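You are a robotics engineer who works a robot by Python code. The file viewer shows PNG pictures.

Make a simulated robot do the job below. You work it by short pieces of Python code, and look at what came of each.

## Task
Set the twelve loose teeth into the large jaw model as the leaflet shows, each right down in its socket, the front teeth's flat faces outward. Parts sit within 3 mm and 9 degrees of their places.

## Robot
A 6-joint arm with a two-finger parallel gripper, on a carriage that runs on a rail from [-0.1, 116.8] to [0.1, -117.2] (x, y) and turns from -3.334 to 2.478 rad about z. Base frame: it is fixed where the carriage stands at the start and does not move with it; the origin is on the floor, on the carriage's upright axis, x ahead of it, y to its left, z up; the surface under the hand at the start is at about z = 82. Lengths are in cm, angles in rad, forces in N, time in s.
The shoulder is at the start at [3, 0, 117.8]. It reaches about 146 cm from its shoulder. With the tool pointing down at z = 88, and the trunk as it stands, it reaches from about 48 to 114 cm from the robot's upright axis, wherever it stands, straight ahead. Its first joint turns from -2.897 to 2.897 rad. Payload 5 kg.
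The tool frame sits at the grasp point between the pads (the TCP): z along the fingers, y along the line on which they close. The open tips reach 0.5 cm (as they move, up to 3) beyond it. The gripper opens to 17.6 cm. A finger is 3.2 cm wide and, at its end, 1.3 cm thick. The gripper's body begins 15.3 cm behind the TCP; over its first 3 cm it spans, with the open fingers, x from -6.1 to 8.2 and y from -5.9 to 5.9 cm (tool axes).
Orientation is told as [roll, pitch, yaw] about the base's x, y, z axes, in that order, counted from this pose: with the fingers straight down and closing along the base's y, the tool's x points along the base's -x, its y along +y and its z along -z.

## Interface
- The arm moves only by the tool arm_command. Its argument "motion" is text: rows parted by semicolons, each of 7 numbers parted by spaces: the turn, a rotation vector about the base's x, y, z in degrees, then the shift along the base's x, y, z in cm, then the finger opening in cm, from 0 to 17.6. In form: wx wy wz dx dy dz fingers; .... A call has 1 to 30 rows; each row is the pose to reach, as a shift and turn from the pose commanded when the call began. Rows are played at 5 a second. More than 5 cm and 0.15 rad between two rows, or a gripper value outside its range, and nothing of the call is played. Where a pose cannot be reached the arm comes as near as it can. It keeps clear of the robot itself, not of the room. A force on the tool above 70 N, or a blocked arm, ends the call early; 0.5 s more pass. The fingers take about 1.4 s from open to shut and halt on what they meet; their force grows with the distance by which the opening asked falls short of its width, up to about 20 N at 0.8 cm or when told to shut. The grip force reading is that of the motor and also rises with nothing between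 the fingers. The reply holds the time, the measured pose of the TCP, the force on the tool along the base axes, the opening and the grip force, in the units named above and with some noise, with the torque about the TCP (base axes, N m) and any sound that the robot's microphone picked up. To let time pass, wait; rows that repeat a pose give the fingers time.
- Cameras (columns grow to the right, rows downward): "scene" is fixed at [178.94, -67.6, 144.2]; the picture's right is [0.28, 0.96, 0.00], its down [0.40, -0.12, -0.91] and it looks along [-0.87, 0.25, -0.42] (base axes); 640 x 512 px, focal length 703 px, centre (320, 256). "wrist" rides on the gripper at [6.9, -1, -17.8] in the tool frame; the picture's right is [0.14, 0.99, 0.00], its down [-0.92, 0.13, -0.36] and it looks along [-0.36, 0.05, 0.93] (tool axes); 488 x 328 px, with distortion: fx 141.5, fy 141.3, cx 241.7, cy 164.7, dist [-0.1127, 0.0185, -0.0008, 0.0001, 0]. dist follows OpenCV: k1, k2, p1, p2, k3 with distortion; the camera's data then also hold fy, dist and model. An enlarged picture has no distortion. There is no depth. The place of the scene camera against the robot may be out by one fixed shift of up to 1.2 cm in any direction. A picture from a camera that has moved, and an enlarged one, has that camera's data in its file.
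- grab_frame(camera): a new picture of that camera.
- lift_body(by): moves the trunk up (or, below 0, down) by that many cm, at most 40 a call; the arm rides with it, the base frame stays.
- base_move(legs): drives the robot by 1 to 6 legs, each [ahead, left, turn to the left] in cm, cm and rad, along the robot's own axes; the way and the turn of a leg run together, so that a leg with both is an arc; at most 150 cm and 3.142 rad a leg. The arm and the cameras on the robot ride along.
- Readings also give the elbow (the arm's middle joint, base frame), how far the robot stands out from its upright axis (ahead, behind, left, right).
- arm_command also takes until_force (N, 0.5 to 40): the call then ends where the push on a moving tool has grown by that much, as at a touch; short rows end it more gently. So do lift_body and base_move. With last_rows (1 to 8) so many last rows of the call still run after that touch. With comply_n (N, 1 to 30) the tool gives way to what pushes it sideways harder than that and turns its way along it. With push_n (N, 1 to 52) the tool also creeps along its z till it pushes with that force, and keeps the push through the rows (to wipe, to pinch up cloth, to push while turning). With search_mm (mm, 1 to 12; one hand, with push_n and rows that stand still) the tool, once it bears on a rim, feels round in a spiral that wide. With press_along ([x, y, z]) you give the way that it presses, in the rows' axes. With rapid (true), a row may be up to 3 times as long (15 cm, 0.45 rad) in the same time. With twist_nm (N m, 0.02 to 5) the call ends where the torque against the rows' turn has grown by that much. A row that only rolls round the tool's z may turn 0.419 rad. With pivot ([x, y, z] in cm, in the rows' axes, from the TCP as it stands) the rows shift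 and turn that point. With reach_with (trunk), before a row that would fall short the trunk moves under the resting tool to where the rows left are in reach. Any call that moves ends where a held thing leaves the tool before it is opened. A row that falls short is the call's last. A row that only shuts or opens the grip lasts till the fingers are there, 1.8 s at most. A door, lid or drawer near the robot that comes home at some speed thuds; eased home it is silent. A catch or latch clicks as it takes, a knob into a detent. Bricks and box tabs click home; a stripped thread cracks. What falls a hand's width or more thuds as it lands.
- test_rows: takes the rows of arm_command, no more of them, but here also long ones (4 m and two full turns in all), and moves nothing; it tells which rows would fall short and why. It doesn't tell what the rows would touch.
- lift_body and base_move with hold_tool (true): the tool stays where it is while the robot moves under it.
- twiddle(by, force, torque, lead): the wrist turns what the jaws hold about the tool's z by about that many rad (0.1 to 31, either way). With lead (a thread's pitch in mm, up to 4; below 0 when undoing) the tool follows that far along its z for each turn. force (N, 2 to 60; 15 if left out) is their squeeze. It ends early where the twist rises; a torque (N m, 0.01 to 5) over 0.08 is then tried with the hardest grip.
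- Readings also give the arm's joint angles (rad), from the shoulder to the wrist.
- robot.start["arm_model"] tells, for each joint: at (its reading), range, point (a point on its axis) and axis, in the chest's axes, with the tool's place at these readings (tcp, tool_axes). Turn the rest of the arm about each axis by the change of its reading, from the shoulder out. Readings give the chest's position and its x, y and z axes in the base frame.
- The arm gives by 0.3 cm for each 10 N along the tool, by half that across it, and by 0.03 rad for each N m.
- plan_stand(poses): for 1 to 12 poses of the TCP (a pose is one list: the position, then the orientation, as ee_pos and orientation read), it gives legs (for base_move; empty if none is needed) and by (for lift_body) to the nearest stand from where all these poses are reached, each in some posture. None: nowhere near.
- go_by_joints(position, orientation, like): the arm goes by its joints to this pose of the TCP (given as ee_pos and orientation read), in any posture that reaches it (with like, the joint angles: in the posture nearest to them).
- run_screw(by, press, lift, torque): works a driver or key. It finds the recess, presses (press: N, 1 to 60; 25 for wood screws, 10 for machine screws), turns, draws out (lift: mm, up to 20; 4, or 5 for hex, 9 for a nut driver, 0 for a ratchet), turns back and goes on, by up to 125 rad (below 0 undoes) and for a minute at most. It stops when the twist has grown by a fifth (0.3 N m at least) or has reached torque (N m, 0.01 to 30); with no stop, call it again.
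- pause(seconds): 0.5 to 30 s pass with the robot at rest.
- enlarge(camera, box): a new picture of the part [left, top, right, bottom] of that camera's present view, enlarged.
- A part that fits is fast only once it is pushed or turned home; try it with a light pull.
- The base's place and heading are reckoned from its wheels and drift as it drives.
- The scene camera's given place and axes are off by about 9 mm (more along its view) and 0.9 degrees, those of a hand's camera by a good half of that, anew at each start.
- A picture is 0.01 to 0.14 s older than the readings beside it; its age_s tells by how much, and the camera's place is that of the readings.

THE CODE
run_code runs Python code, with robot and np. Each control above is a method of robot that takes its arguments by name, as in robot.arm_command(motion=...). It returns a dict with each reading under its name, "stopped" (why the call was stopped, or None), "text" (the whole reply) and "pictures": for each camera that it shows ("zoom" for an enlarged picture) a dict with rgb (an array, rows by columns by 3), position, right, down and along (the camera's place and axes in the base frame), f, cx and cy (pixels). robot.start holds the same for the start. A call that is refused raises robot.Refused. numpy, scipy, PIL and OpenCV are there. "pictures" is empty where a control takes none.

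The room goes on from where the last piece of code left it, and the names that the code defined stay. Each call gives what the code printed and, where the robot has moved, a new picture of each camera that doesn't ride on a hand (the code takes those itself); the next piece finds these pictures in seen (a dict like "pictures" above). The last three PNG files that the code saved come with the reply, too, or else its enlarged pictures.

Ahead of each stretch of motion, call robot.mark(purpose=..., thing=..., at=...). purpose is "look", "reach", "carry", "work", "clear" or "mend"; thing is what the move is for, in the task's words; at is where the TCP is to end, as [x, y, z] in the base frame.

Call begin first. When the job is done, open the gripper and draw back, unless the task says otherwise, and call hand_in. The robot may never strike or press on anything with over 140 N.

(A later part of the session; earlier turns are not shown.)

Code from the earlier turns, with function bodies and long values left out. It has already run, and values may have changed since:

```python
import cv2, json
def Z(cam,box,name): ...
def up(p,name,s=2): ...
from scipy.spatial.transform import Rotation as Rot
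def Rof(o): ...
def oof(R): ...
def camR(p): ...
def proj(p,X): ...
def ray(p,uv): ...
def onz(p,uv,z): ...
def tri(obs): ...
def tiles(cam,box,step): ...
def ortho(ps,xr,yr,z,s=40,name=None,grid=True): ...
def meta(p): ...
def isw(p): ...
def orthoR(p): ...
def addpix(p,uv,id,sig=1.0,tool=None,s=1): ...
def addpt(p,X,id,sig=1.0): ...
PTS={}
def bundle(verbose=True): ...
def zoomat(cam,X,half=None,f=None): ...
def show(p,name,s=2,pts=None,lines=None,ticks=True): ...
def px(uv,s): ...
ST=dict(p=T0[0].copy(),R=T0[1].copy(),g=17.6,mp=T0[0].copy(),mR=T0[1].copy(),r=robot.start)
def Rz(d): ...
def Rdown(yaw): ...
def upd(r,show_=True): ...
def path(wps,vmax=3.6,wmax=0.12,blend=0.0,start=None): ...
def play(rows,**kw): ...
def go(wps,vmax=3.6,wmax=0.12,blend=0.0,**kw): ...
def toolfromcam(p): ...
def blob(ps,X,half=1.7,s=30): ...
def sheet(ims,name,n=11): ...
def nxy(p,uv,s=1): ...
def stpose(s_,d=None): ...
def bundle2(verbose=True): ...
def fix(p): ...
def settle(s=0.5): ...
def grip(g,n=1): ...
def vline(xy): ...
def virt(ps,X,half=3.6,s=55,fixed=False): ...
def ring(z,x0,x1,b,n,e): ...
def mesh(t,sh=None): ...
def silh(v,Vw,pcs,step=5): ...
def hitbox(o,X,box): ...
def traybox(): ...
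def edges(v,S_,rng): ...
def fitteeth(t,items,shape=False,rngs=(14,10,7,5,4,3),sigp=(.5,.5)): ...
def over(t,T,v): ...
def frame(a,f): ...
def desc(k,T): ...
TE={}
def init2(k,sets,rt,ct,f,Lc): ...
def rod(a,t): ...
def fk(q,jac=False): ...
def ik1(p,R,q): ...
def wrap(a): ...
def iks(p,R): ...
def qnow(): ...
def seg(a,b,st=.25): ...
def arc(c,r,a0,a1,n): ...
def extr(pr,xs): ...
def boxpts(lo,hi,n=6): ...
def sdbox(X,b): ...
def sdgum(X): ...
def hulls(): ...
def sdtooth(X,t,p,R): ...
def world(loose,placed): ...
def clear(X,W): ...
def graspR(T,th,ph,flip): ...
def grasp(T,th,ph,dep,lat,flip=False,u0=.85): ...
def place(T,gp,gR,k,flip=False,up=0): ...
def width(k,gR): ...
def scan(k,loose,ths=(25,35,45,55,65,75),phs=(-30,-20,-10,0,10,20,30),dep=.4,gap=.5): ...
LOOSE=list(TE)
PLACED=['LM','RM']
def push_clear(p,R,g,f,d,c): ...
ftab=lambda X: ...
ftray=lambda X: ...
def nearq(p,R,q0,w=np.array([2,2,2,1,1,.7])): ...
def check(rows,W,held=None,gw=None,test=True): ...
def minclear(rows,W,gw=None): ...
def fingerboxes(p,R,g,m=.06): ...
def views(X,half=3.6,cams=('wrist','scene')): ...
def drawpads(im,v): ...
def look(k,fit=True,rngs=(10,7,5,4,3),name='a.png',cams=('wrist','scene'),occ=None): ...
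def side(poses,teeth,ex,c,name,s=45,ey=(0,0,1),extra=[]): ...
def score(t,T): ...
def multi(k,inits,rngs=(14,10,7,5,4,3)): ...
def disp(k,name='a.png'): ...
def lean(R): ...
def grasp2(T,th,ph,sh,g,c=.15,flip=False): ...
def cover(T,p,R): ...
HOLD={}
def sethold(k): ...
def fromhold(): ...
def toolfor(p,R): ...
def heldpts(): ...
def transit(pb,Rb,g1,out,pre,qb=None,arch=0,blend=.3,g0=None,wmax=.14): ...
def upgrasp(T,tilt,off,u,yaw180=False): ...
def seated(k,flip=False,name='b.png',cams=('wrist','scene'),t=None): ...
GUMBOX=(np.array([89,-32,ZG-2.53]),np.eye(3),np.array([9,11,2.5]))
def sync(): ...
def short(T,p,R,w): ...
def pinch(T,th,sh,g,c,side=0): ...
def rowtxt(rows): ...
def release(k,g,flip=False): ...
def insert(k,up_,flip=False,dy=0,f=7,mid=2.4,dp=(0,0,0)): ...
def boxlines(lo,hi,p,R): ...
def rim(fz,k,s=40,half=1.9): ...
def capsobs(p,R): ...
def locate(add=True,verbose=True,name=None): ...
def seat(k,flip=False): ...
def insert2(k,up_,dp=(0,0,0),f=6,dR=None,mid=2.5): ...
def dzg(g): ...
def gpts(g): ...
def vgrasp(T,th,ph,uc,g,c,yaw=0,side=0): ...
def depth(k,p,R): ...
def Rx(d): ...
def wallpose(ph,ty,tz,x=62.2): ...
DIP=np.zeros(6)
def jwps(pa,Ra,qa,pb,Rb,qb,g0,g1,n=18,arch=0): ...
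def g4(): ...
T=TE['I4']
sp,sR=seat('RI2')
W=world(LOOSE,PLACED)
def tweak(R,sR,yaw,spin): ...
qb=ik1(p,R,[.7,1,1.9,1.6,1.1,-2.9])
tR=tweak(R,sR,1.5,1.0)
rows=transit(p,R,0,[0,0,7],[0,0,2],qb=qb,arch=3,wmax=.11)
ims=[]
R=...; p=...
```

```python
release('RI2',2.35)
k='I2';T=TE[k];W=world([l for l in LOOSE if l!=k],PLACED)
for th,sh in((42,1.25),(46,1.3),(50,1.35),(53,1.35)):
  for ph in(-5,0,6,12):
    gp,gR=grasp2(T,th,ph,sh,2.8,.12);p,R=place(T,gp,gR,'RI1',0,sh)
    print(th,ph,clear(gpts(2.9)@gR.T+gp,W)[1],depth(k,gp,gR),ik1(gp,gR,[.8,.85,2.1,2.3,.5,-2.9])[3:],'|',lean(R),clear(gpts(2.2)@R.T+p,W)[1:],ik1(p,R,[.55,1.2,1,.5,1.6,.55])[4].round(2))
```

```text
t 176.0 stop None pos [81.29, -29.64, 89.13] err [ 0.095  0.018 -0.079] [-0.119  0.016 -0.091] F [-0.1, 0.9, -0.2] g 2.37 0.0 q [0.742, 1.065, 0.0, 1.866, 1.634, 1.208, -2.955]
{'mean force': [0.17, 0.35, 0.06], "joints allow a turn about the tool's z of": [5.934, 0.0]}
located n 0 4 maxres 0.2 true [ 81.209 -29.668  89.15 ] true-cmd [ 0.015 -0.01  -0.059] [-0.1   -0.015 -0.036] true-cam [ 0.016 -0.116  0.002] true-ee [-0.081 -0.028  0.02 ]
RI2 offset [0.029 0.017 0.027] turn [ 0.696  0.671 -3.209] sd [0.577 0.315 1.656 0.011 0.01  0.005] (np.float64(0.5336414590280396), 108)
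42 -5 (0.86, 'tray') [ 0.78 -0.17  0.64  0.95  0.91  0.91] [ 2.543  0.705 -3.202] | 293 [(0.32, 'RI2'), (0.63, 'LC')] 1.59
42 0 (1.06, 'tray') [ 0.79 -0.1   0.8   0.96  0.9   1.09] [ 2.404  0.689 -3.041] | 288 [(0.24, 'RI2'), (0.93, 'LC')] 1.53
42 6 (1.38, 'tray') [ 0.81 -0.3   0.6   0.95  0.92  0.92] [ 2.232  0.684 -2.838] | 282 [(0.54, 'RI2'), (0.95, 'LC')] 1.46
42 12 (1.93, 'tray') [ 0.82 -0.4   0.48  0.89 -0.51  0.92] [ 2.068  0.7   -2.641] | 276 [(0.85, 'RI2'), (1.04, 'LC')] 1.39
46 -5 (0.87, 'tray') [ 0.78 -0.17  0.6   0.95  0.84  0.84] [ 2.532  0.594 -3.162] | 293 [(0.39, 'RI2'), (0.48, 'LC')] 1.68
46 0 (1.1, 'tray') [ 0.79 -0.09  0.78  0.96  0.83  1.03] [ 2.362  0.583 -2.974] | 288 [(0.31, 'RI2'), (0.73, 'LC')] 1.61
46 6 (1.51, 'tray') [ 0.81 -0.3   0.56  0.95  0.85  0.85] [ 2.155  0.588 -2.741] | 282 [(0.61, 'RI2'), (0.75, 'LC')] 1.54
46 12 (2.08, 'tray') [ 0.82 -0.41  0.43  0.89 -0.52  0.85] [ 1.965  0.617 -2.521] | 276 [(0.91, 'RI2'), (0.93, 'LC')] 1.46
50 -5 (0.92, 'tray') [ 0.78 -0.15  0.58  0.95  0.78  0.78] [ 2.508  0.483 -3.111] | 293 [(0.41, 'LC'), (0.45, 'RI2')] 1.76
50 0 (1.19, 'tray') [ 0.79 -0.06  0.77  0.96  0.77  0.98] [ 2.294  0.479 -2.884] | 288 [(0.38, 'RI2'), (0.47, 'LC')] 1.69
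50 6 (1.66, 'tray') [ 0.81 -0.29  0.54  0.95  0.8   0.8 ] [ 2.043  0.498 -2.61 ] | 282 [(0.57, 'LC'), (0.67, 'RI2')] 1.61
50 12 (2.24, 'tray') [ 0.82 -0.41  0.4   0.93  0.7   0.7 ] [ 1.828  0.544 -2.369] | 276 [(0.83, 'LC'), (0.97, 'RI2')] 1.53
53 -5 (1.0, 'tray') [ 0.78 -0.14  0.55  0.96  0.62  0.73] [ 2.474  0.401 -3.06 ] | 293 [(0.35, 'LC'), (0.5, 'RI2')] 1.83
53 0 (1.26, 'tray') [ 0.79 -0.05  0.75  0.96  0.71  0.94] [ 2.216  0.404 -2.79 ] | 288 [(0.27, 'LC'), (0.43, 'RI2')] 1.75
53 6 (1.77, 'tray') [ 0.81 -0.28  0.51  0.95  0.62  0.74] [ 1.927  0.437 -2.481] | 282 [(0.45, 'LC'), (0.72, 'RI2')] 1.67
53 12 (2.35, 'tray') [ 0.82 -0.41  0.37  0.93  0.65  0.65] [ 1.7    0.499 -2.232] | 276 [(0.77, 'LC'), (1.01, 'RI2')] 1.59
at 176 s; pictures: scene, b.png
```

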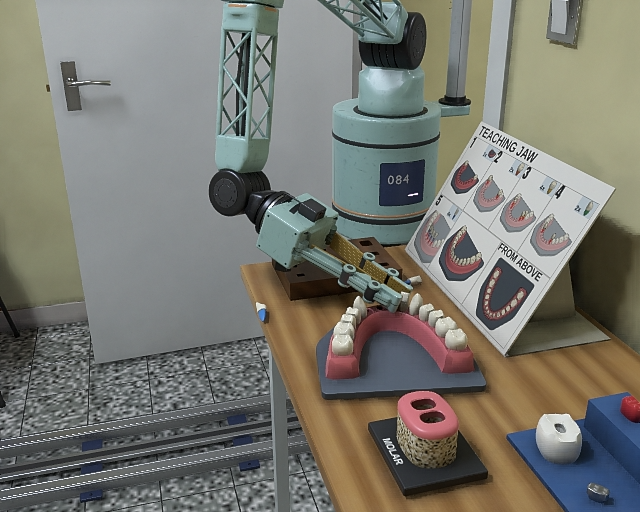

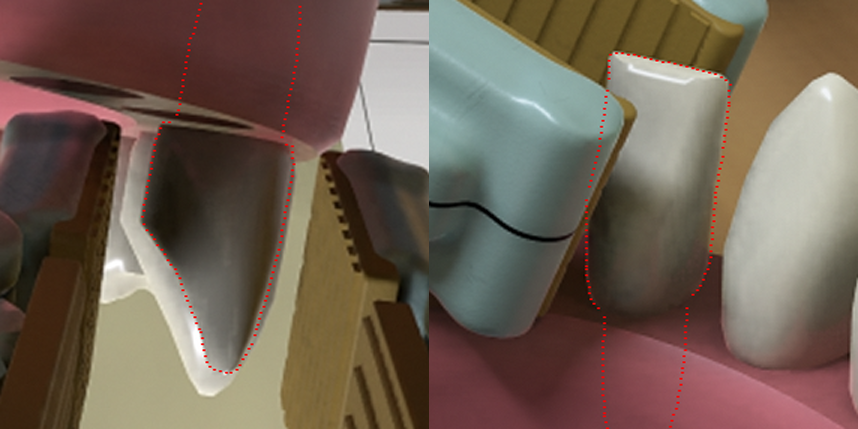

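```python
def g2(c=.09):
    T=TE['I2'];gp,gR=grasp2(T,50,2,1.38,3.1,c);inw=gR[:,1]*np.sign(gR[1,1]);return gp+inw*.12,gR
gp,gR=g2();W=world(LOOSE,PLACED);print(clear(gpts(3.1)@gR.T+gp,W),depth('I2',gp,gR))
sync();qb=ik1(gp,gR,[.8,.85,2.1,2.3,.5,-2.9])
rows=transit(gp+[0,0,2.6],gR,3.1,[-1.3,-1.1,4.0],[0,0,2.5],qb=qb,arch=2.5,wmax=.12);check(rows,W)
```

```text
[(0.25, 'table'), (0.45, 'I2'), (1.15, 'tray')] [ 0.68 -0.1   0.72  1.08  0.77  0.98]
13 rows; clearance [('RI2', (0.45, 0)), ('LC', (0.6, 0)), ('gum', (1.07, 0)), ('I2', (1.57, 12)), ('tray', (1.74, 0)), ('RC', (1.93, 0))] max dq 0.09 limit margin 0.06 end q [ 0.785  0.81   2.084  2.153  0.461 -2.727]
every row is in reach
at 176 s; pictures: scene
```

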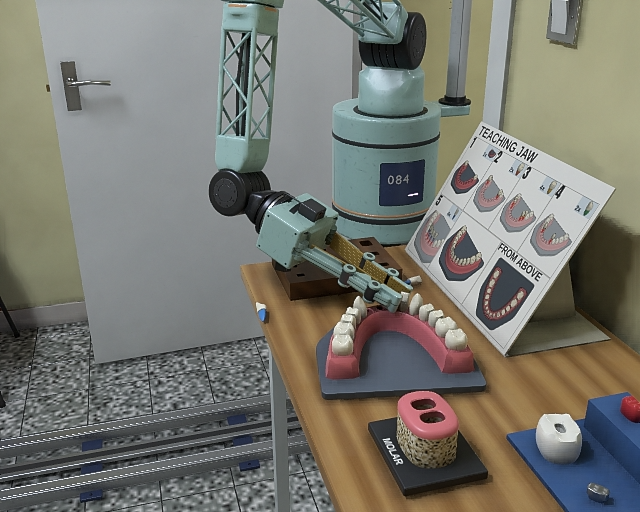

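```python
rows=transit(gp+[0,0,2.8],gR,3.1,[-1.3,-1.1,4.0],[0,0,2.5],qb=qb,arch=2.5,wmax=.1)
robot.mark(purpose='reach',thing='incisor on the table edge',at=list(gp))
play(rows);settle();locate();look('I2')
def g2(c=.14):
    T=TE['I2'];gp,gR=grasp2(T,50,2,1.38,3.1,c-.16);inw=gR[:,1]*np.sign(gR[1,1]);return gp+inw*.1,gR
gp,gR=g2();print(clear(gpts(3.1)@gR.T+gp,W),depth('I2',gp,gR),clear(gpts(1.75)@gR.T+gp,W))
```

```text
t 179.5 stop None pos [69.35, -48.57, 88.15] err [ 0.164  0.117 -0.024] [ 0.388 -0.442  0.091] F [1.6, 0.8, -0.5] g 2.97 0.1 q [0.789, 0.808, 0.0, 2.082, 2.131, 0.468, -2.705]
{"joints allow a turn about the tool's z of": [5.76, -0.175]}
t 180.0 stop None pos [69.36, -48.56, 88.15] err [ 0.174  0.127 -0.024] [ 0.338 -0.2   -0.035] F [-1.0, 0.9, -0.5] g 2.97 0.0 q [0.787, 0.808, 0.0, 2.082, 2.135, 0.466, -2.707]
{'mean force': [0.04, -0.09, -0.21]}
located n 3 4 maxres 0.7 true [ 69.247 -48.635  88.148] true-cmd [ 0.061  0.052 -0.027] [ 0.349 -0.256  0.17 ] true-cam [ 0.061 -0.077 -0.053] true-ee [-0.113 -0.075 -0.002]
(np.float64(0.4900402284160131), 179)
I2 neck [ 70.86  -48.957  82.725] axis az 171.4 el 4.2 roll -41.4 face az -102.2 sd [0.118 0.085 0.461 0.006 0.002 0.004]
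[(0.14, 'table'), (0.48, 'I2'), (1.14, 'tray')] [ 0.7  -0.    0.83  1.06  0.84  1.06] [(-0.16, 'I2'), (0.15, 'table'), (1.71, 'tray')]
at 180 s; pictures: scene, a.png
```

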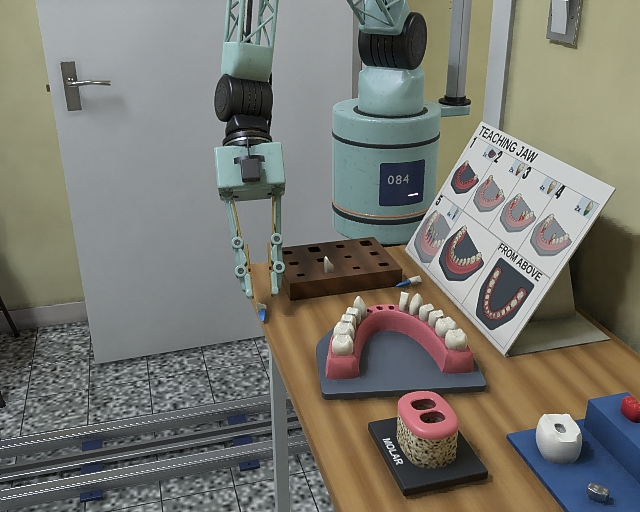

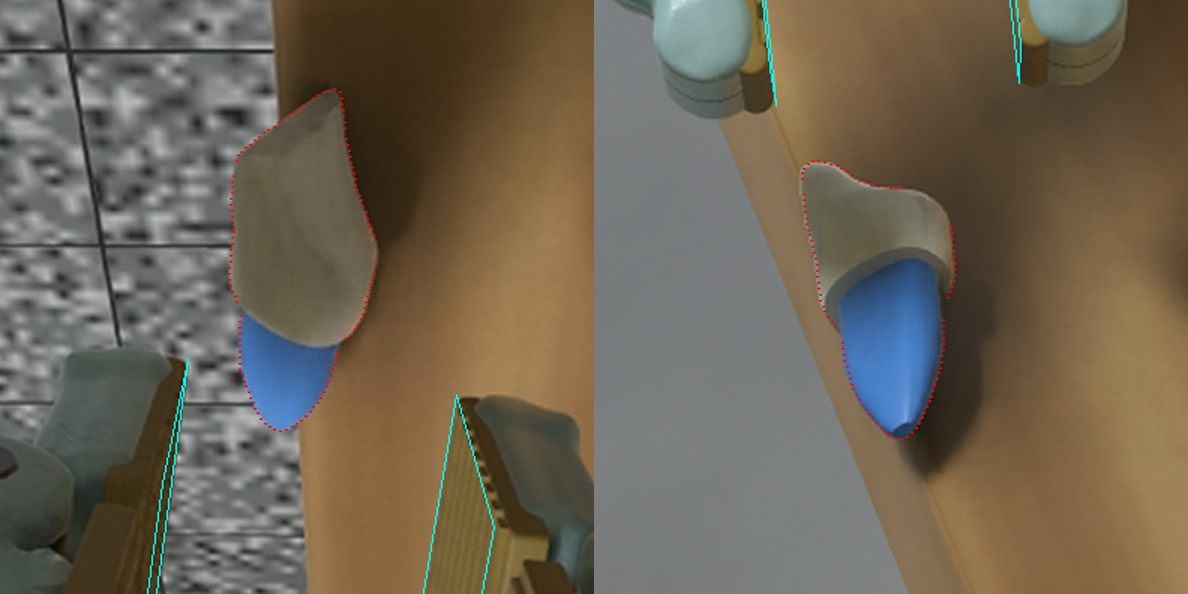

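```python
sync();r=go([(gp+[0,0,1.8],gR,3.1),(gp,gR,3.1)],vmax=.7,until_force=5);locate();look('I2');d=depth('I2',ST['tp'],ST['tR']);print(d,clear(gpts(3.1)@ST['tR'].T+ST['tp'],W))
if d[3]>d[0]+.1 and d[2]>.5:
    grip(0);locate();T['views']=views(T['p']);multi('I2',[(T['p']+[0,y,0],T['R']@Rz(a)) for y in(.1,.3) for a in(-12,0,12)]);disp('I2','b.png');sethold('I2');print(depth('I2',ST['tp'],ST['tR']))
```

```text
t 181.9 stop None pos [69.4, -48.79, 85.32] err [ 0.212 -0.102  0.055] [ 0.012  0.047 -0.265] F [-0.8, -0.1, 0.1] g 2.97 0.1 q [0.784, 0.848, 0.0, 2.077, 2.21, 0.473, -2.782]
{"joints allow a turn about the tool's z of": [5.76, -0.175]}
located n 3 4 maxres 1.6 true [ 69.18  -48.798  85.314] true-cmd [-0.008 -0.11   0.049] [ 0.037  0.029 -0.17 ] true-cam [ 0.062 -0.014  0.027] true-ee [-0.22  -0.008 -0.006]
(np.float64(0.5079893965749128), 166)
I2 neck [ 70.873 -48.943  82.73 ] axis az 171.2 el 4.0 roll -41.6 face az -102.4 sd [0.126 0.094 0.521 0.007 0.003 0.005]
[ 0.82 -0.04  0.78  0.93  0.8   1.01] [(0.19, 'table'), (0.6, 'I2'), (1.24, 'tray')]
t 182.4 stop None pos [69.39, -48.79, 85.35] err [ 0.202 -0.102  0.085] [ 0.012  0.047 -0.265] F [-0.2, -0.2, 0.6] g 1.69 19.4 q [0.784, 0.848, 0.0, 2.077, 2.21, 0.473, -2.782]
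{'mean force': [-0.14, 0.06, 0.49], "joints allow a turn about the tool's z of": [5.76, -0.175]}
located n 3 4 maxres 1.3 true [ 69.139 -48.819  85.389] true-cmd [-0.049 -0.131  0.124] [-0.039  0.015 -0.195] true-cam [ 0.033 -0.031  0.083] true-ee [-0.251 -0.029  0.039]
scores [130.0, 128.5, 128.0, 21.0, 20.0, 7.0] (np.float64(0.455561620901887), 148)
I2 neck [ 70.889 -48.969  82.791] axis az 168.1 el 4.4 roll -48.4 face az -106.9 sd [0.114 0.086 0.465 0.006 0.003 0.004]
in hand: neck [0.101 0.034 3.134] axis [ 0.764  0.055 -0.643] face [ 0.497 -0.686  0.532] cover (np.float64(0.4), np.float64(1.95)) short 1.37
[ 0.87  0.44  0.69  0.83 -0.27  0.92]
at 182 s; pictures: scene, a.png, b.png
```

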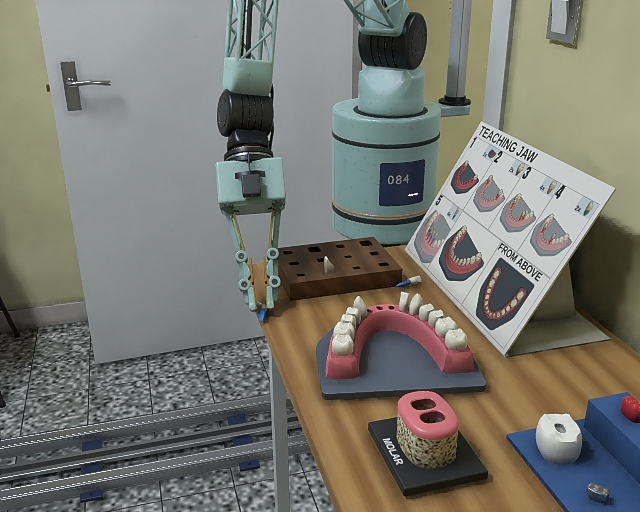

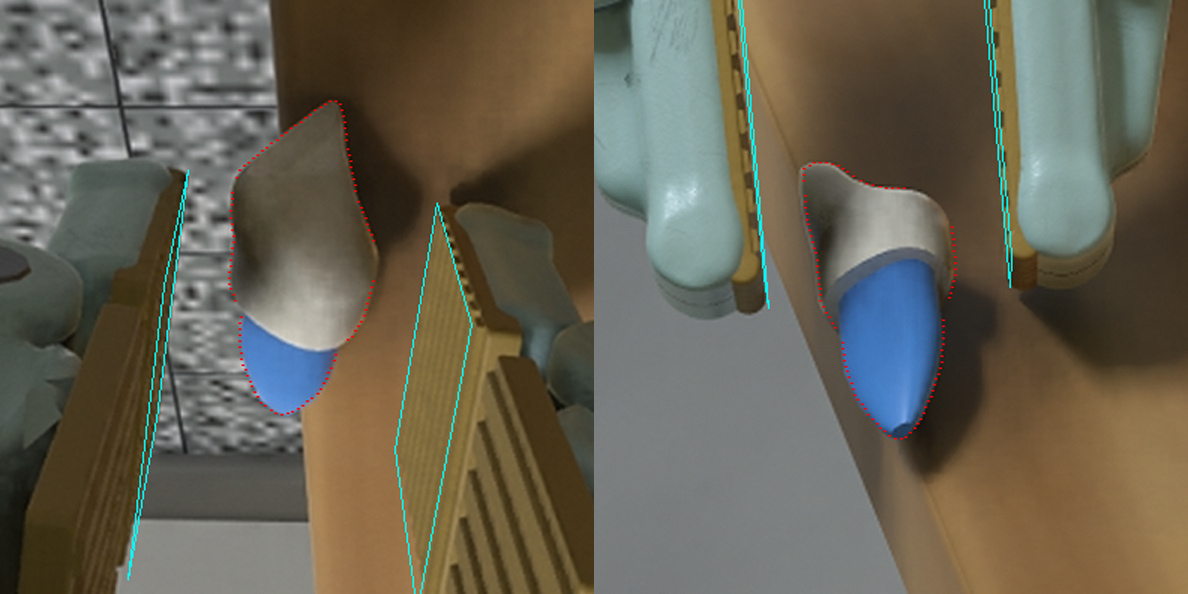

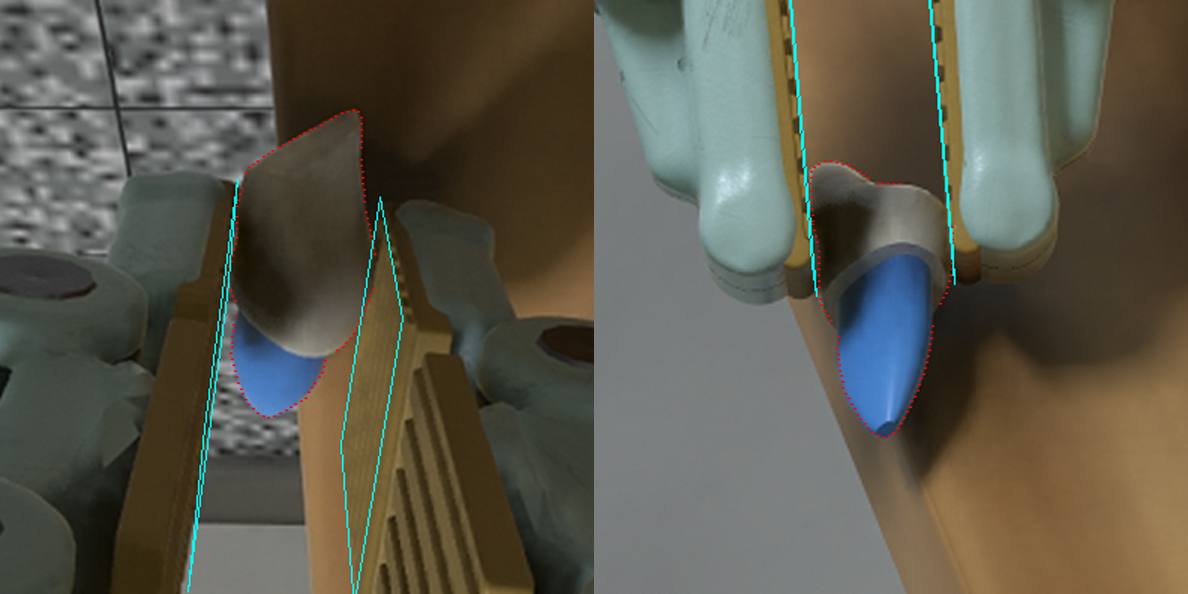

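```python
import inspect
LOOSE.remove('I2');T=TE['I2'];k='RI1';sp,sR=seat(k);W=world(LOOSE,PLACED);sync()
print(HOLD, DIP)
e=toolfor(sp+[0,0,1.3],sR);print(e[0],lean(e[1]),[clear(gpts(g)@e[1].T+e[0],W) for g in (1.69,2.0,2.25)])
h=toolfor(sp+[0,0,3.7],sR);print(np.array(iks(*h)));print(qnow())
rows=transit(h[0],h[1],0,[0,1,7],[0,0,4.5],qb=np.array([0.57,1.25,0.9,0.5,1.75,0.55]))
check(rows,W,heldpts(),1.69)
for p,R,g in rows[::3]: print(p,p+R@HOLD['p'],R[:,2])
```

```text
{'k': 'I2', 'p': array([0.101, 0.034, 3.134]), 'R': array([[ 0.497, -0.412,  0.764],
       [-0.686, -0.726,  0.055],
       [ 0.532, -0.551, -0.643]])} [0. 0. 0. 0. 0. 0.]
[ 83.17  -31.797  89.836] 291 [[(0.05, 'gum'), (0.3, 'RI2'), (0.5, 'LC')], [(0.03, 'gum'), (0.32, 'RI2'), (0.49, 'LC')], [(0.02, 'gum'), (0.29, 'RI2'), (0.49, 'LC')]]
[[ 0.555  1.244  0.879  0.485  1.758  0.473]
 [ 0.555  1.244  0.879 -2.657 -1.758 -2.669]]
[ 0.784  0.848  2.077  2.21   0.473 -2.782]
24 rows; clearance [('h-gum', (0.8, 23)), ('h-RI2', (0.9, 23)), ('table', (1.43, 0)), ('RI2', (1.75, 23)), ('LC', (1.99, 23)), ('h-LC', (2.01, 14))] max dq 0.20 limit margin 0.22 end q [0.555 1.244 0.879 0.485 1.758 0.473]
every row is in reach
[ 69.139 -48.654  86.545] [ 70.889 -48.804  83.947] [ 0.582 -0.063 -0.81 ]
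[ 69.655 -46.825  92.528] [ 71.645 -46.767  90.106] [ 0.657  0.001 -0.754]
[ 71.551 -44.098  92.993] [ 73.858 -43.196  91.07 ] [ 0.756  0.264 -0.599]
[ 73.973 -41.541  93.651] [ 75.96  -39.747  92.018] [ 0.657  0.547 -0.518]
[ 76.57  -39.036  94.468] [ 77.845 -36.656  92.872] [ 0.431  0.738 -0.52 ]
[ 79.036 -36.552  95.311] [ 79.507 -33.959  93.61 ] [ 0.17   0.808 -0.564]
[ 81.314 -34.04   96.106] [ 81.028 -31.516  94.267] [-0.082  0.786 -0.613]
[ 83.151 -31.821  95.63 ] [ 82.28  -29.513  93.694] [-0.278  0.713 -0.643]
at 182 s; pictures: scene
```

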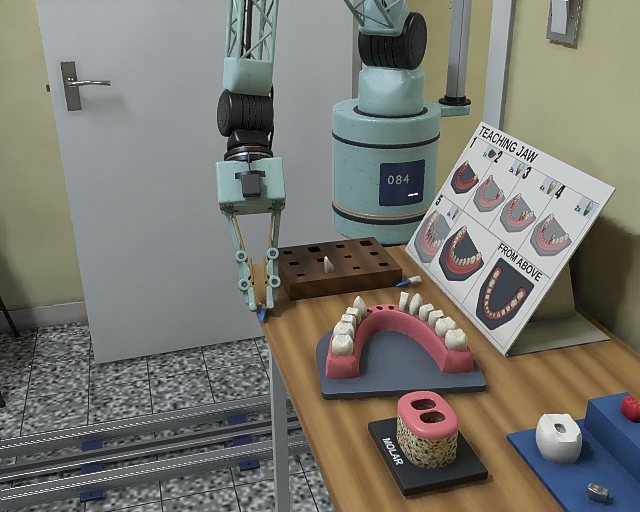

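```python
robot.mark(purpose='carry',thing='incisor',at=list(h[0]))
r=play(rows);print(r['stopped'],r['grip_width'])
locate();fromhold();print('pred',T['p']-sp);look('I2',occ=[GUMBOX]);print(T['p']-sp,np.degrees(Rot.from_matrix(T['R']@sR.T).as_rotvec()))
```

```text
t 187.7 stop None pos [82.95, -31.94, 92.2] err [-0.22  -0.143 -0.036] [ 0.001 -0.14  -0.09 ] F [0.8, -0.5, -0.2] g 1.69 19.0 q [0.557, 1.241, 0.0, 0.885, 0.485, 1.752, 0.468]
{"joints allow a turn about the tool's z of": [2.443, -3.491]}
None 1.69
located n 10 0 maxres 0.9 true [ 83.139 -31.843  92.102] true-cmd [-0.032 -0.046 -0.134] [ 0.081 -0.144 -0.009] true-cam [ 0.016 -0.013 -0.198] true-ee [ 0.189  0.097 -0.098]
pred [-0.026 -0.043  3.567]
(np.float64(0.03200191530500959), 108)
I2 neck [ 82.271 -29.593  90.243] axis az -47.4 el 89.6 roll 113.7 face az 156.3 sd [0.1   0.1   0.49  0.003 0.006 0.007]
[-0.021 -0.101  3.643] [ 0.257  0.241 -1.226]
at 188 s; pictures: scene, a.png
```

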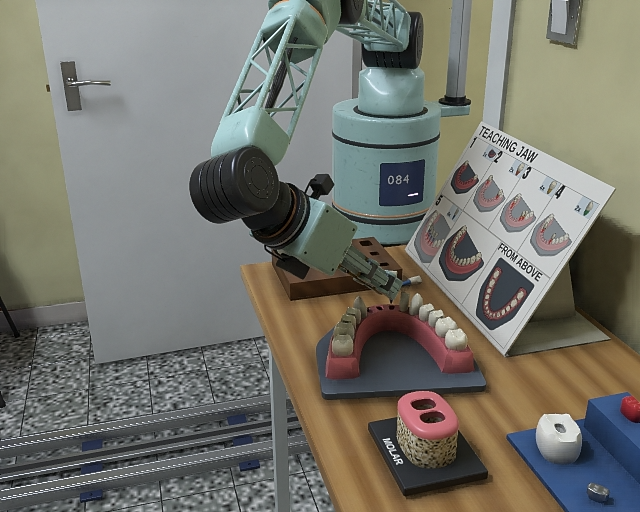

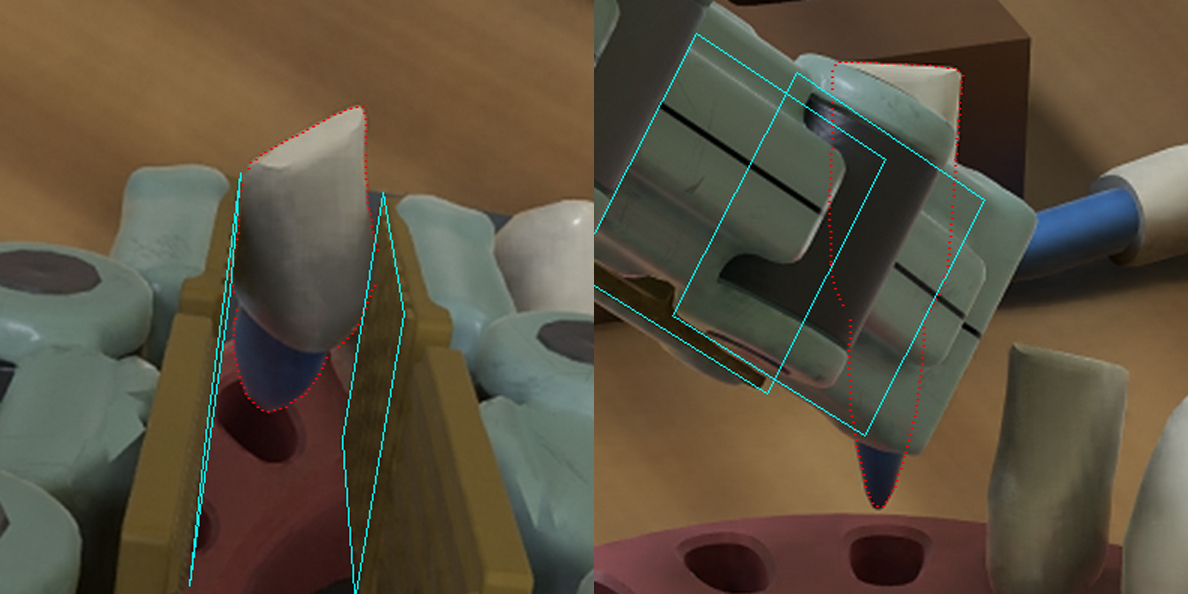

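```python
sethold('I2');r=insert2('RI1',1.4,dp=np.array([-.03,0,0]));print(r['stopped'],r['force'] if 'force' in r else '')
look('I2',fit=False,occ=[GUMBOX])
```

```text
in hand: neck [0.125 0.02  3.042] axis [ 0.76   0.06  -0.647] face [ 0.512 -0.67   0.539] cover (np.float64(0.3), np.float64(1.9)) short 1.45
t 189.4 stop None pos [83.09, -31.69, 89.95] err [-0.04   0.052  0.091] [-0.113 -0.055 -0.125] F [-0.2, 0.0, -0.4] g 1.69 20.1 q [0.553, 1.264, 0.0, 0.881, 0.483, 1.735, 0.461]
{"joints allow a turn about the tool's z of": [2.443, -3.316]}
located n 9 0 maxres 0.8 true [ 83.205 -31.667  89.913] true-cmd [0.075 0.075 0.054] [-0.119 -0.019  0.049] true-cam [ 0.136 -0.083  0.022] true-ee [ 0.115  0.023 -0.037]
neck - seat [0.044 0.07  1.449]
None 
I2 neck [ 82.336 -29.422  88.049] axis az -32.6 el 89.7 roll 98.9 face az 156.3 sd [0.1   0.1   0.49  0.003 0.006 0.007]
at 189 s; pictures: scene, a.png
```

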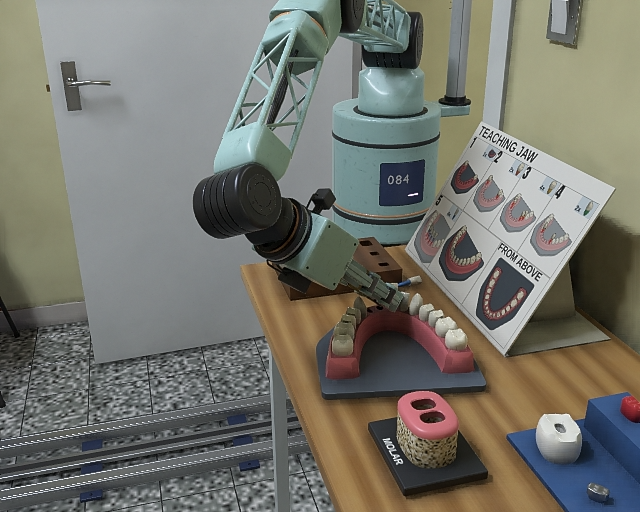

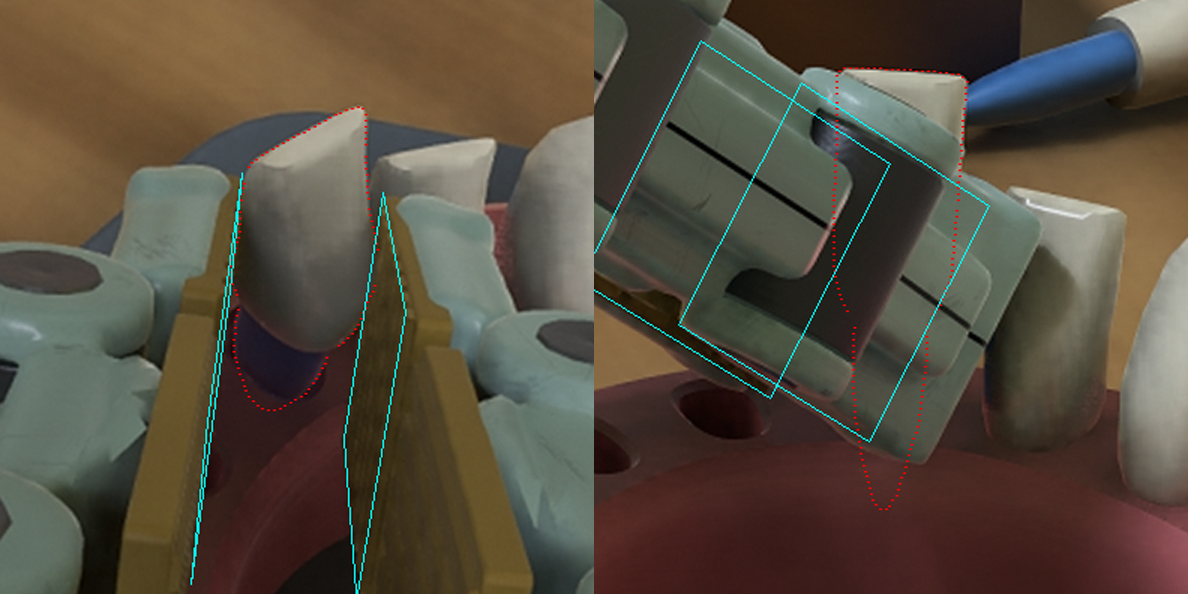

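```python
release('RI1',2.25)
```

```text
t 190.2 stop None pos [83.1, -31.69, 89.96] err [-0.03   0.052  0.101] [-0.113 -0.055 -0.125] F [-0.6, -0.6, -0.4] g 2.27 0.1 q [0.553, 1.262, 0.0, 0.883, 0.483, 1.733, 0.461]
{'mean force': [-0.13, -0.01, 0.29], "joints allow a turn about the tool's z of": [2.443, -3.316]}
located n 9 0 maxres 0.9 true [ 83.206 -31.666  89.917] true-cmd [0.076 0.077 0.058] [-0.145 -0.068  0.015] true-cam [ 0.132 -0.093  0.022] true-ee [ 0.106  0.024 -0.043]
RI1 offset [ 0.133 -1.223  2.565] turn [12.183  6.297 -0.115] sd [1.788 0.812 2.555 0.037 0.179 0.371] (np.float64(0.13091946306849656), 32)
at 190 s; pictures: scene, b.png
```

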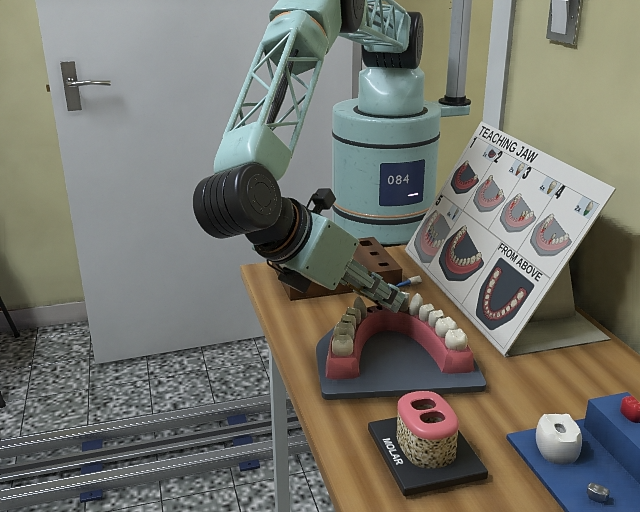

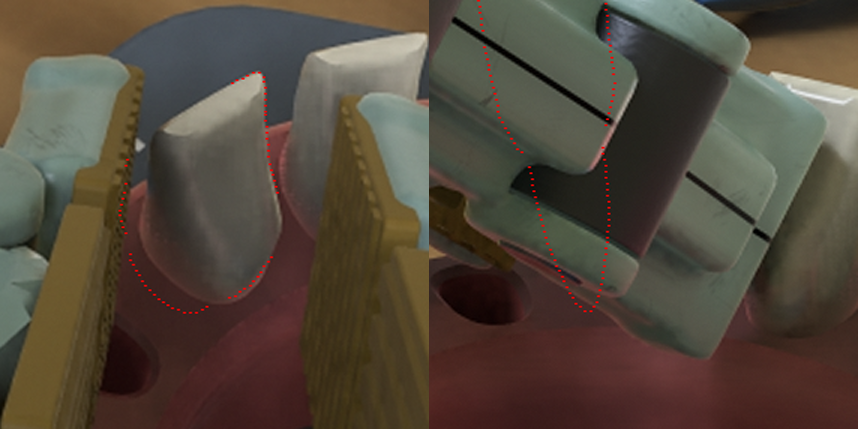

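```python
T=TE['I2'];T['p'],T['R']=seat('RI1')
ims=[cv2.resize(over('I',T,v),None,fx=1.5,fy=1.5,interpolation=cv2.INTER_CUBIC) for v in T['views']];sheet(ims,'b.png',2)
for n,nm in (('I1','a.png'),('I3','c.png')):
    try: look(n,fit=False,name=nm)
    except Exception as ex: print(n,ex); look(n,fit=False,name=nm,cams=('scene',))
```

```text
I1 neck [ 64.17  -34.879  85.493] axis az -26.9 el 89.7 roll -152.6 face az -89.5 sd [0.282 0.241 0.42  0.007 0.007 0.012]
I3 neck [ 67.442 -20.151  82.72 ] axis az 99.9 el 4.0 roll -41.3 face az -173.7 sd [0.067 0.156 0.472 0.005 0.009 0.005]
at 190 s; pictures: b.png, a.png, c.png
```

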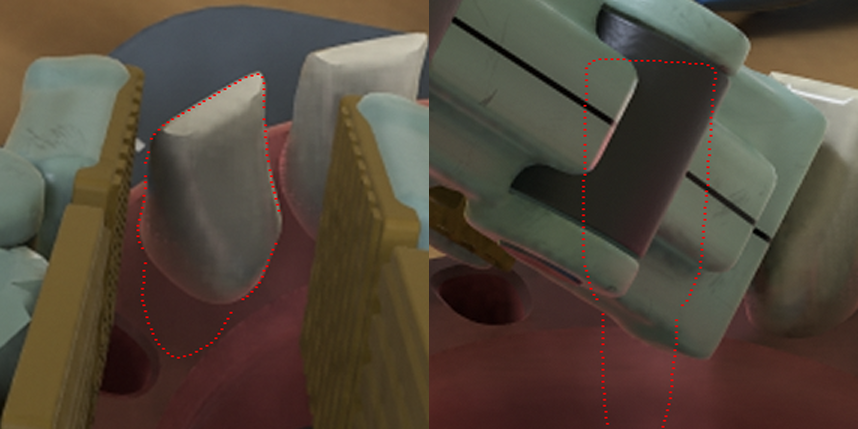

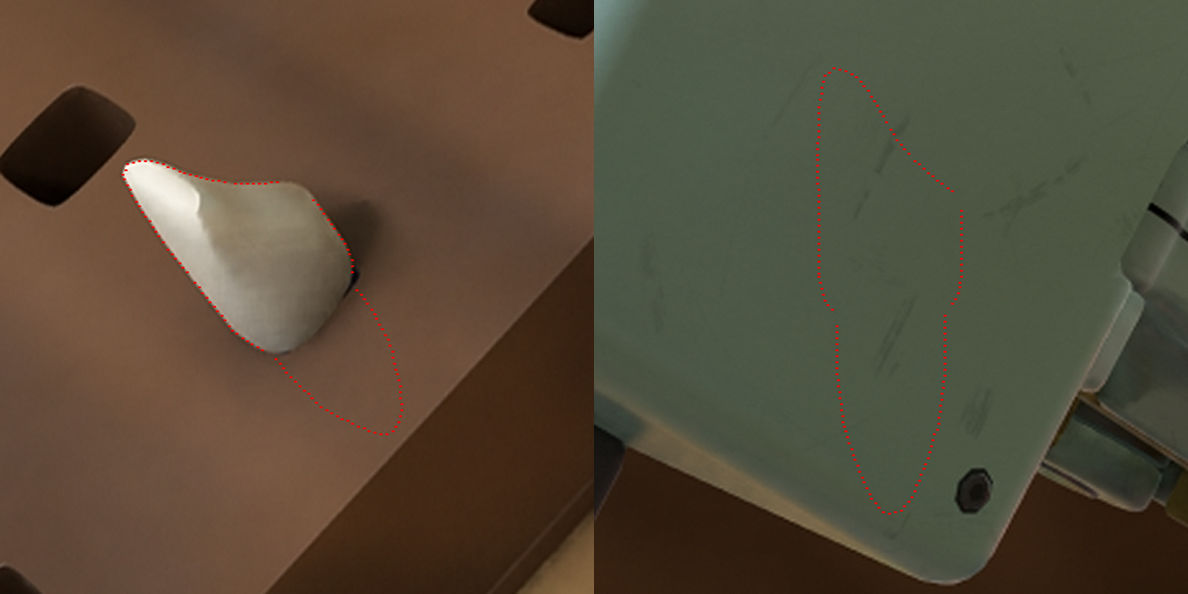

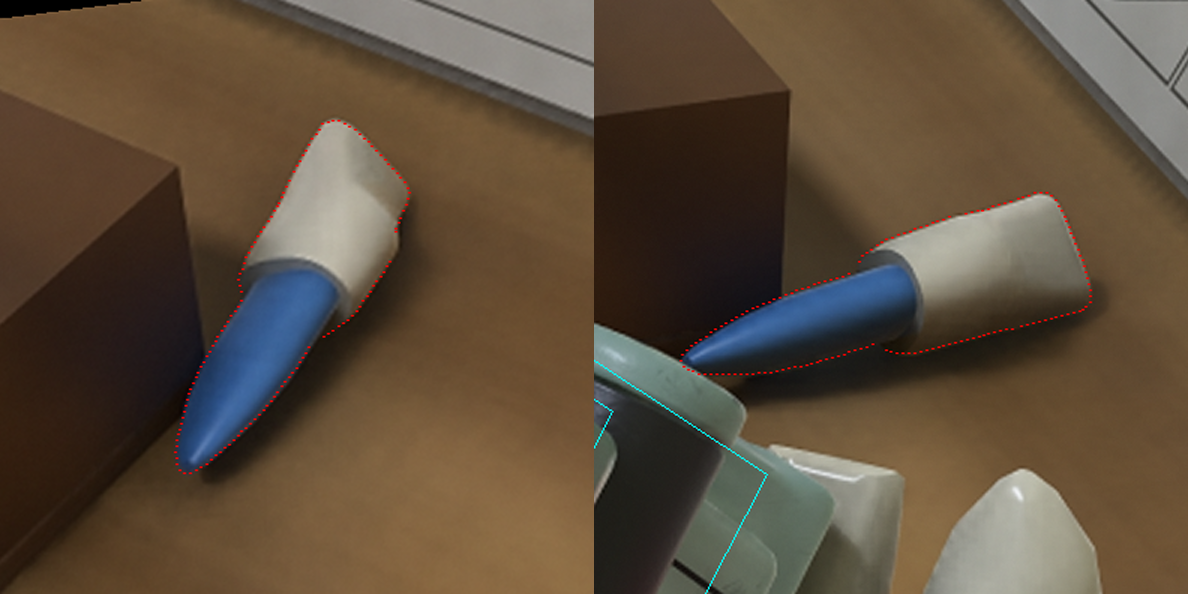

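```python
T=TE['I1'];W=world(['I3'],PLACED)
print({k:PTS[k] for k in ['LC','LI2','LI1','RI1','h33','h23']})
for k in ['LI2','LI1']:
  for off in (-.8,-.5,0,.5,.8):
    gp,gR=upgrasp(T,0,off,.25)
    print(k,off,[(up,)+tuple(clear(gpts(g)@e[1].T+e[0],[w for w in W if w[0]!='gum'])[0] for g in (1.6,2.2)) for up in (0,.4,.8,1.2) for e in [place(T,gp,gR,k,False,up)]])
for k,o in (('LI2','LI1'),('LI1','LI2')):
  W2=world([],PLACED+[o])
  for off in (-.3,0,.3):
    gp,gR=upgrasp(T,0,off,.25)
    print('last',k,off,[(up,)+tuple(clear(gpts(g)@e[1].T+e[0],[w for w in W2 if w[0]!='gum'])[0] for g in (1.6,2.2)) for up in (0,.4,.8,1.0,1.2,1.4) for e in [place(T,gp,gR,k,False,up)]])
for y180 in (False,True):
    gp,gR=upgrasp(T,0,-.7,.25,y180);e=place(T,gp,gR,'LI2');print(y180,gR[:,0],np.array(iks(gp,gR)),np.array(iks(*e)))
print(qnow())
```

```text
{'LC': array([ 83.225, -35.246,  86.538]), 'LI2': array([ 82.222, -33.329,  86.534]), 'LI1': array([ 81.873, -31.399,  86.533]), 'RI1': array([ 82.251, -29.475,  86.531]), 'h33': array([ 64.185, -29.483,  85.473]), 'h23': array([ 58.98 , -29.494,  85.473])}
LI2 -0.8 [(0, (0.42, 'RI1'), (0.43, 'RI1')), (0.4, (0.42, 'RI1'), (0.42, 'RI1')), (0.8, (0.42, 'RI1'), (0.42, 'RI1')), (1.2, (0.48, 'RI1'), (0.5, 'RI1'))]
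LI2 -0.5 [(0, (0.16, 'LC'), (0.24, 'LC')), (0.4, (0.16, 'LC'), (0.23, 'LC')), (0.8, (0.16, 'LC'), (0.24, 'LC')), (1.2, (0.22, 'LC'), (0.34, 'LC'))]
LI2 0 [(0, (-0.33, 'LC'), (-0.16, 'LC')), (0.4, (-0.32, 'LC'), (-0.16, 'LC')), (0.8, (-0.33, 'LC'), (-0.16, 'LC')), (1.2, (-0.17, 'LC'), (0.0, 'LC'))]
LI2 0.5 [(0, (-0.58, 'LC'), (-0.31, 'LC')), (0.4, (-0.59, 'LC'), (-0.31, 'LC')), (0.8, (-0.57, 'LC'), (-0.31, 'LC')), (1.2, (-0.36, 'LC'), (-0.12, 'LC'))]
LI2 0.8 [(0, (-0.6, 'LC'), (-0.32, 'LC')), (0.4, (-0.6, 'LC'), (-0.32, 'LC')), (0.8, (-0.57, 'LC'), (-0.32, 'LC')), (1.2, (-0.35, 'LC'), (-0.12, 'LC'))]
LI1 -0.8 [(0, (-0.39, 'RI1'), (-0.1, 'RI1')), (0.4, (-0.39, 'RI1'), (-0.1, 'RI1')), (0.8, (-0.38, 'RI1'), (-0.1, 'RI1')), (1.2, (-0.17, 'RI1'), (0.08, 'RI1'))]
LI1 -0.5 [(0, (-0.4, 'RI1'), (-0.11, 'RI1')), (0.4, (-0.4, 'RI1'), (-0.11, 'RI1')), (0.8, (-0.38, 'RI1'), (-0.1, 'RI1')), (1.2, (-0.17, 'RI1'), (0.07, 'RI1'))]
LI1 0 [(0, (-0.32, 'RI1'), (-0.07, 'RI1')), (0.4, (-0.32, 'RI1'), (-0.07, 'RI1')), (0.8, (-0.32, 'RI1'), (-0.06, 'RI1')), (1.2, (-0.1, 'RI1'), (0.11, 'RI1'))]
LI1 0.5 [(0, (0.11, 'RI1'), (0.26, 'RI1')), (0.4, (0.11, 'RI1'), (0.26, 'RI1')), (0.8, (0.11, 'RI1'), (0.26, 'RI1')), (1.2, (0.22, 'RI1'), (0.35, 'RI1'))]
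LI1 0.8 [(0, (0.41, 'RI1'), (0.47, 'LC')), (0.4, (0.41, 'RI1'), (0.46, 'LC')), (0.8, (0.41, 'RI1'), (0.44, 'LC')), (1.2, (0.47, 'RI1'), (0.49, 'LC'))]
last LI2 -0.3 [(0, (-0.31, 'LI1'), (-0.02, 'LI1')), (0.4, (-0.31, 'LI1'), (-0.02, 'LI1')), (0.8, (-0.31, 'LI1'), (-0.02, 'LI1')), (1.0, (-0.22, 'LI1'), (0.01, 'LI1')), (1.2, (-0.11, 'LI1'), (0.12, 'LI1')), (1.4, (0.0, 'LI1'), (0.24, 'LI1'))]
last LI2 0 [(0, (-0.33, 'LC'), (-0.16, 'LC')), (0.4, (-0.32, 'LC'), (-0.16, 'LC')), (0.8, (-0.33, 'LC'), (-0.16, 'LC')), (1.0, (-0.26, 'LC'), (-0.1, 'LC')), (1.2, (-0.17, 'LC'), (0.0, 'LC')), (1.4, (-0.08, 'LC'), (0.11, 'LC'))]
last LI2 0.3 [(0, (-0.58, 'LC'), (-0.31, 'LC')), (0.4, (-0.58, 'LC'), (-0.31, 'LC')), (0.8, (-0.53, 'LC'), (-0.3, 'LC')), (1.0, (-0.42, 'LC'), (-0.2, 'LC')), (1.2, (-0.32, 'LC'), (-0.09, 'LC')), (1.4, (-0.21, 'LC'), (0.02, 'LC'))]
last LI1 -0.3 [(0, (-0.37, 'RI1'), (-0.08, 'RI1')), (0.4, (-0.37, 'RI1'), (-0.08, 'RI1')), (0.8, (-0.37, 'RI1'), (-0.08, 'RI1')), (1.0, (-0.29, 'RI1'), (-0.04, 'RI1')), (1.2, (-0.18, 'RI1'), (0.05, 'RI1')), (1.4, (-0.07, 'RI1'), (0.16, 'RI1'))]
last LI1 0 [(0, (-0.32, 'RI1'), (-0.07, 'RI1')), (0.4, (-0.32, 'RI1'), (-0.07, 'RI1')), (0.8, (-0.32, 'RI1'), (-0.06, 'RI1')), (1.0, (-0.21, 'RI1'), (-0.01, 'RI1')), (1.2, (-0.1, 'RI1'), (0.11, 'RI1')), (1.4, (0.02, 'RI1'), (0.23, 'RI1'))]
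last LI1 0.3 [(0, (-0.35, 'LI2'), (-0.06, 'LI2')), (0.4, (-0.35, 'LI2'), (-0.06, 'LI2')), (0.8, (-0.35, 'LI2'), (-0.06, 'LI2')), (1.0, (-0.26, 'LI2'), (-0.03, 'LI2')), (1.2, (-0.14, 'LI2'), (0.09, 'LI2')), (1.4, (-0.03, 'LI2'), (0.2, 'LI2'))]
False [ 1.     0.009 -0.004] [[ 0.523  0.733  1.99  -0.001  0.423  2.61 ]] [[ 0.392  0.864  1.592 -0.     0.686 -2.296]]
True [-1.    -0.009  0.004] [[ 0.523  0.733  1.99  -0.001  0.423 -0.531]] [[ 0.392  0.864  1.592 -0.     0.686  0.846]]
[0.553 1.262 0.883 0.483 1.733 0.461]
at 190 s; pictures: none, as the robot has not moved
```

```python
T=TE['I1'];W=world(LOOSE,PLACED);sync()
gp,gR=upgrasp(T,0,-.75,.3,True)
rows=transit(gp+[0,0,1.5],gR,3.2,[.3,-.8,4],[0,0,4.5],qb=np.array([.523,.733,1.99,0,.423,-.531]))
check(rows,W)
```

```text
15 rows; clearance [('RI1', (0.19, 0)), ('I1', (0.78, 14)), ('LC', (1.0, 0)), ('RI2', (1.08, 0)), ('gum', (1.2, 0)), ('tray', (1.75, 14))] max dq 0.15 limit margin 0.24 end q [ 0.523  0.711  1.989 -0.001  0.446 -0.532]
every row is in reach
at 190 s; pictures: scene
```

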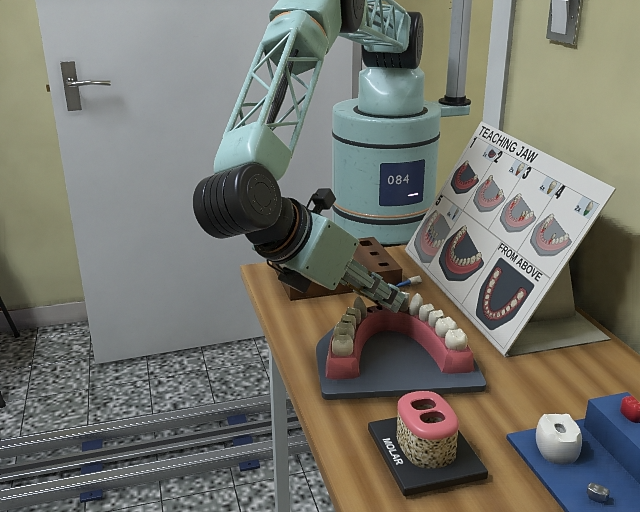

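```python
robot.mark(purpose='reach',thing='incisor',at=list(gp))
r=play(rows);locate();look('I1')
```

```text
t 193.7 stop None pos [63.41, -34.86, 90.25] err [-0.023  0.032  0.054] [ 0.048  0.223 -0.04 ] F [0.0, 0.4, 0.3] g 2.96 0.0 q [0.522, 0.71, 0.0, 1.986, -0.009, 0.456, -0.524]
{"joints allow a turn about the tool's z of": [3.491, -2.443]}
located n 9 0 maxres 2.0 true [ 63.389 -34.912  90.28 ] true-cmd [-0.044 -0.02   0.084] [ 0.01   0.243 -0.002] true-cam [-0.011 -0.041 -0.051] true-ee [-0.021 -0.052  0.03 ]
(np.float64(0.43977744748374503), 104)
I1 neck [ 64.16  -34.89   85.472] axis az 27.4 el 89.8 roll 153.6 face az -89.0 sd [0.519 0.181 0.506 0.015 0.005 0.007]
at 194 s; pictures: scene, a.png
```

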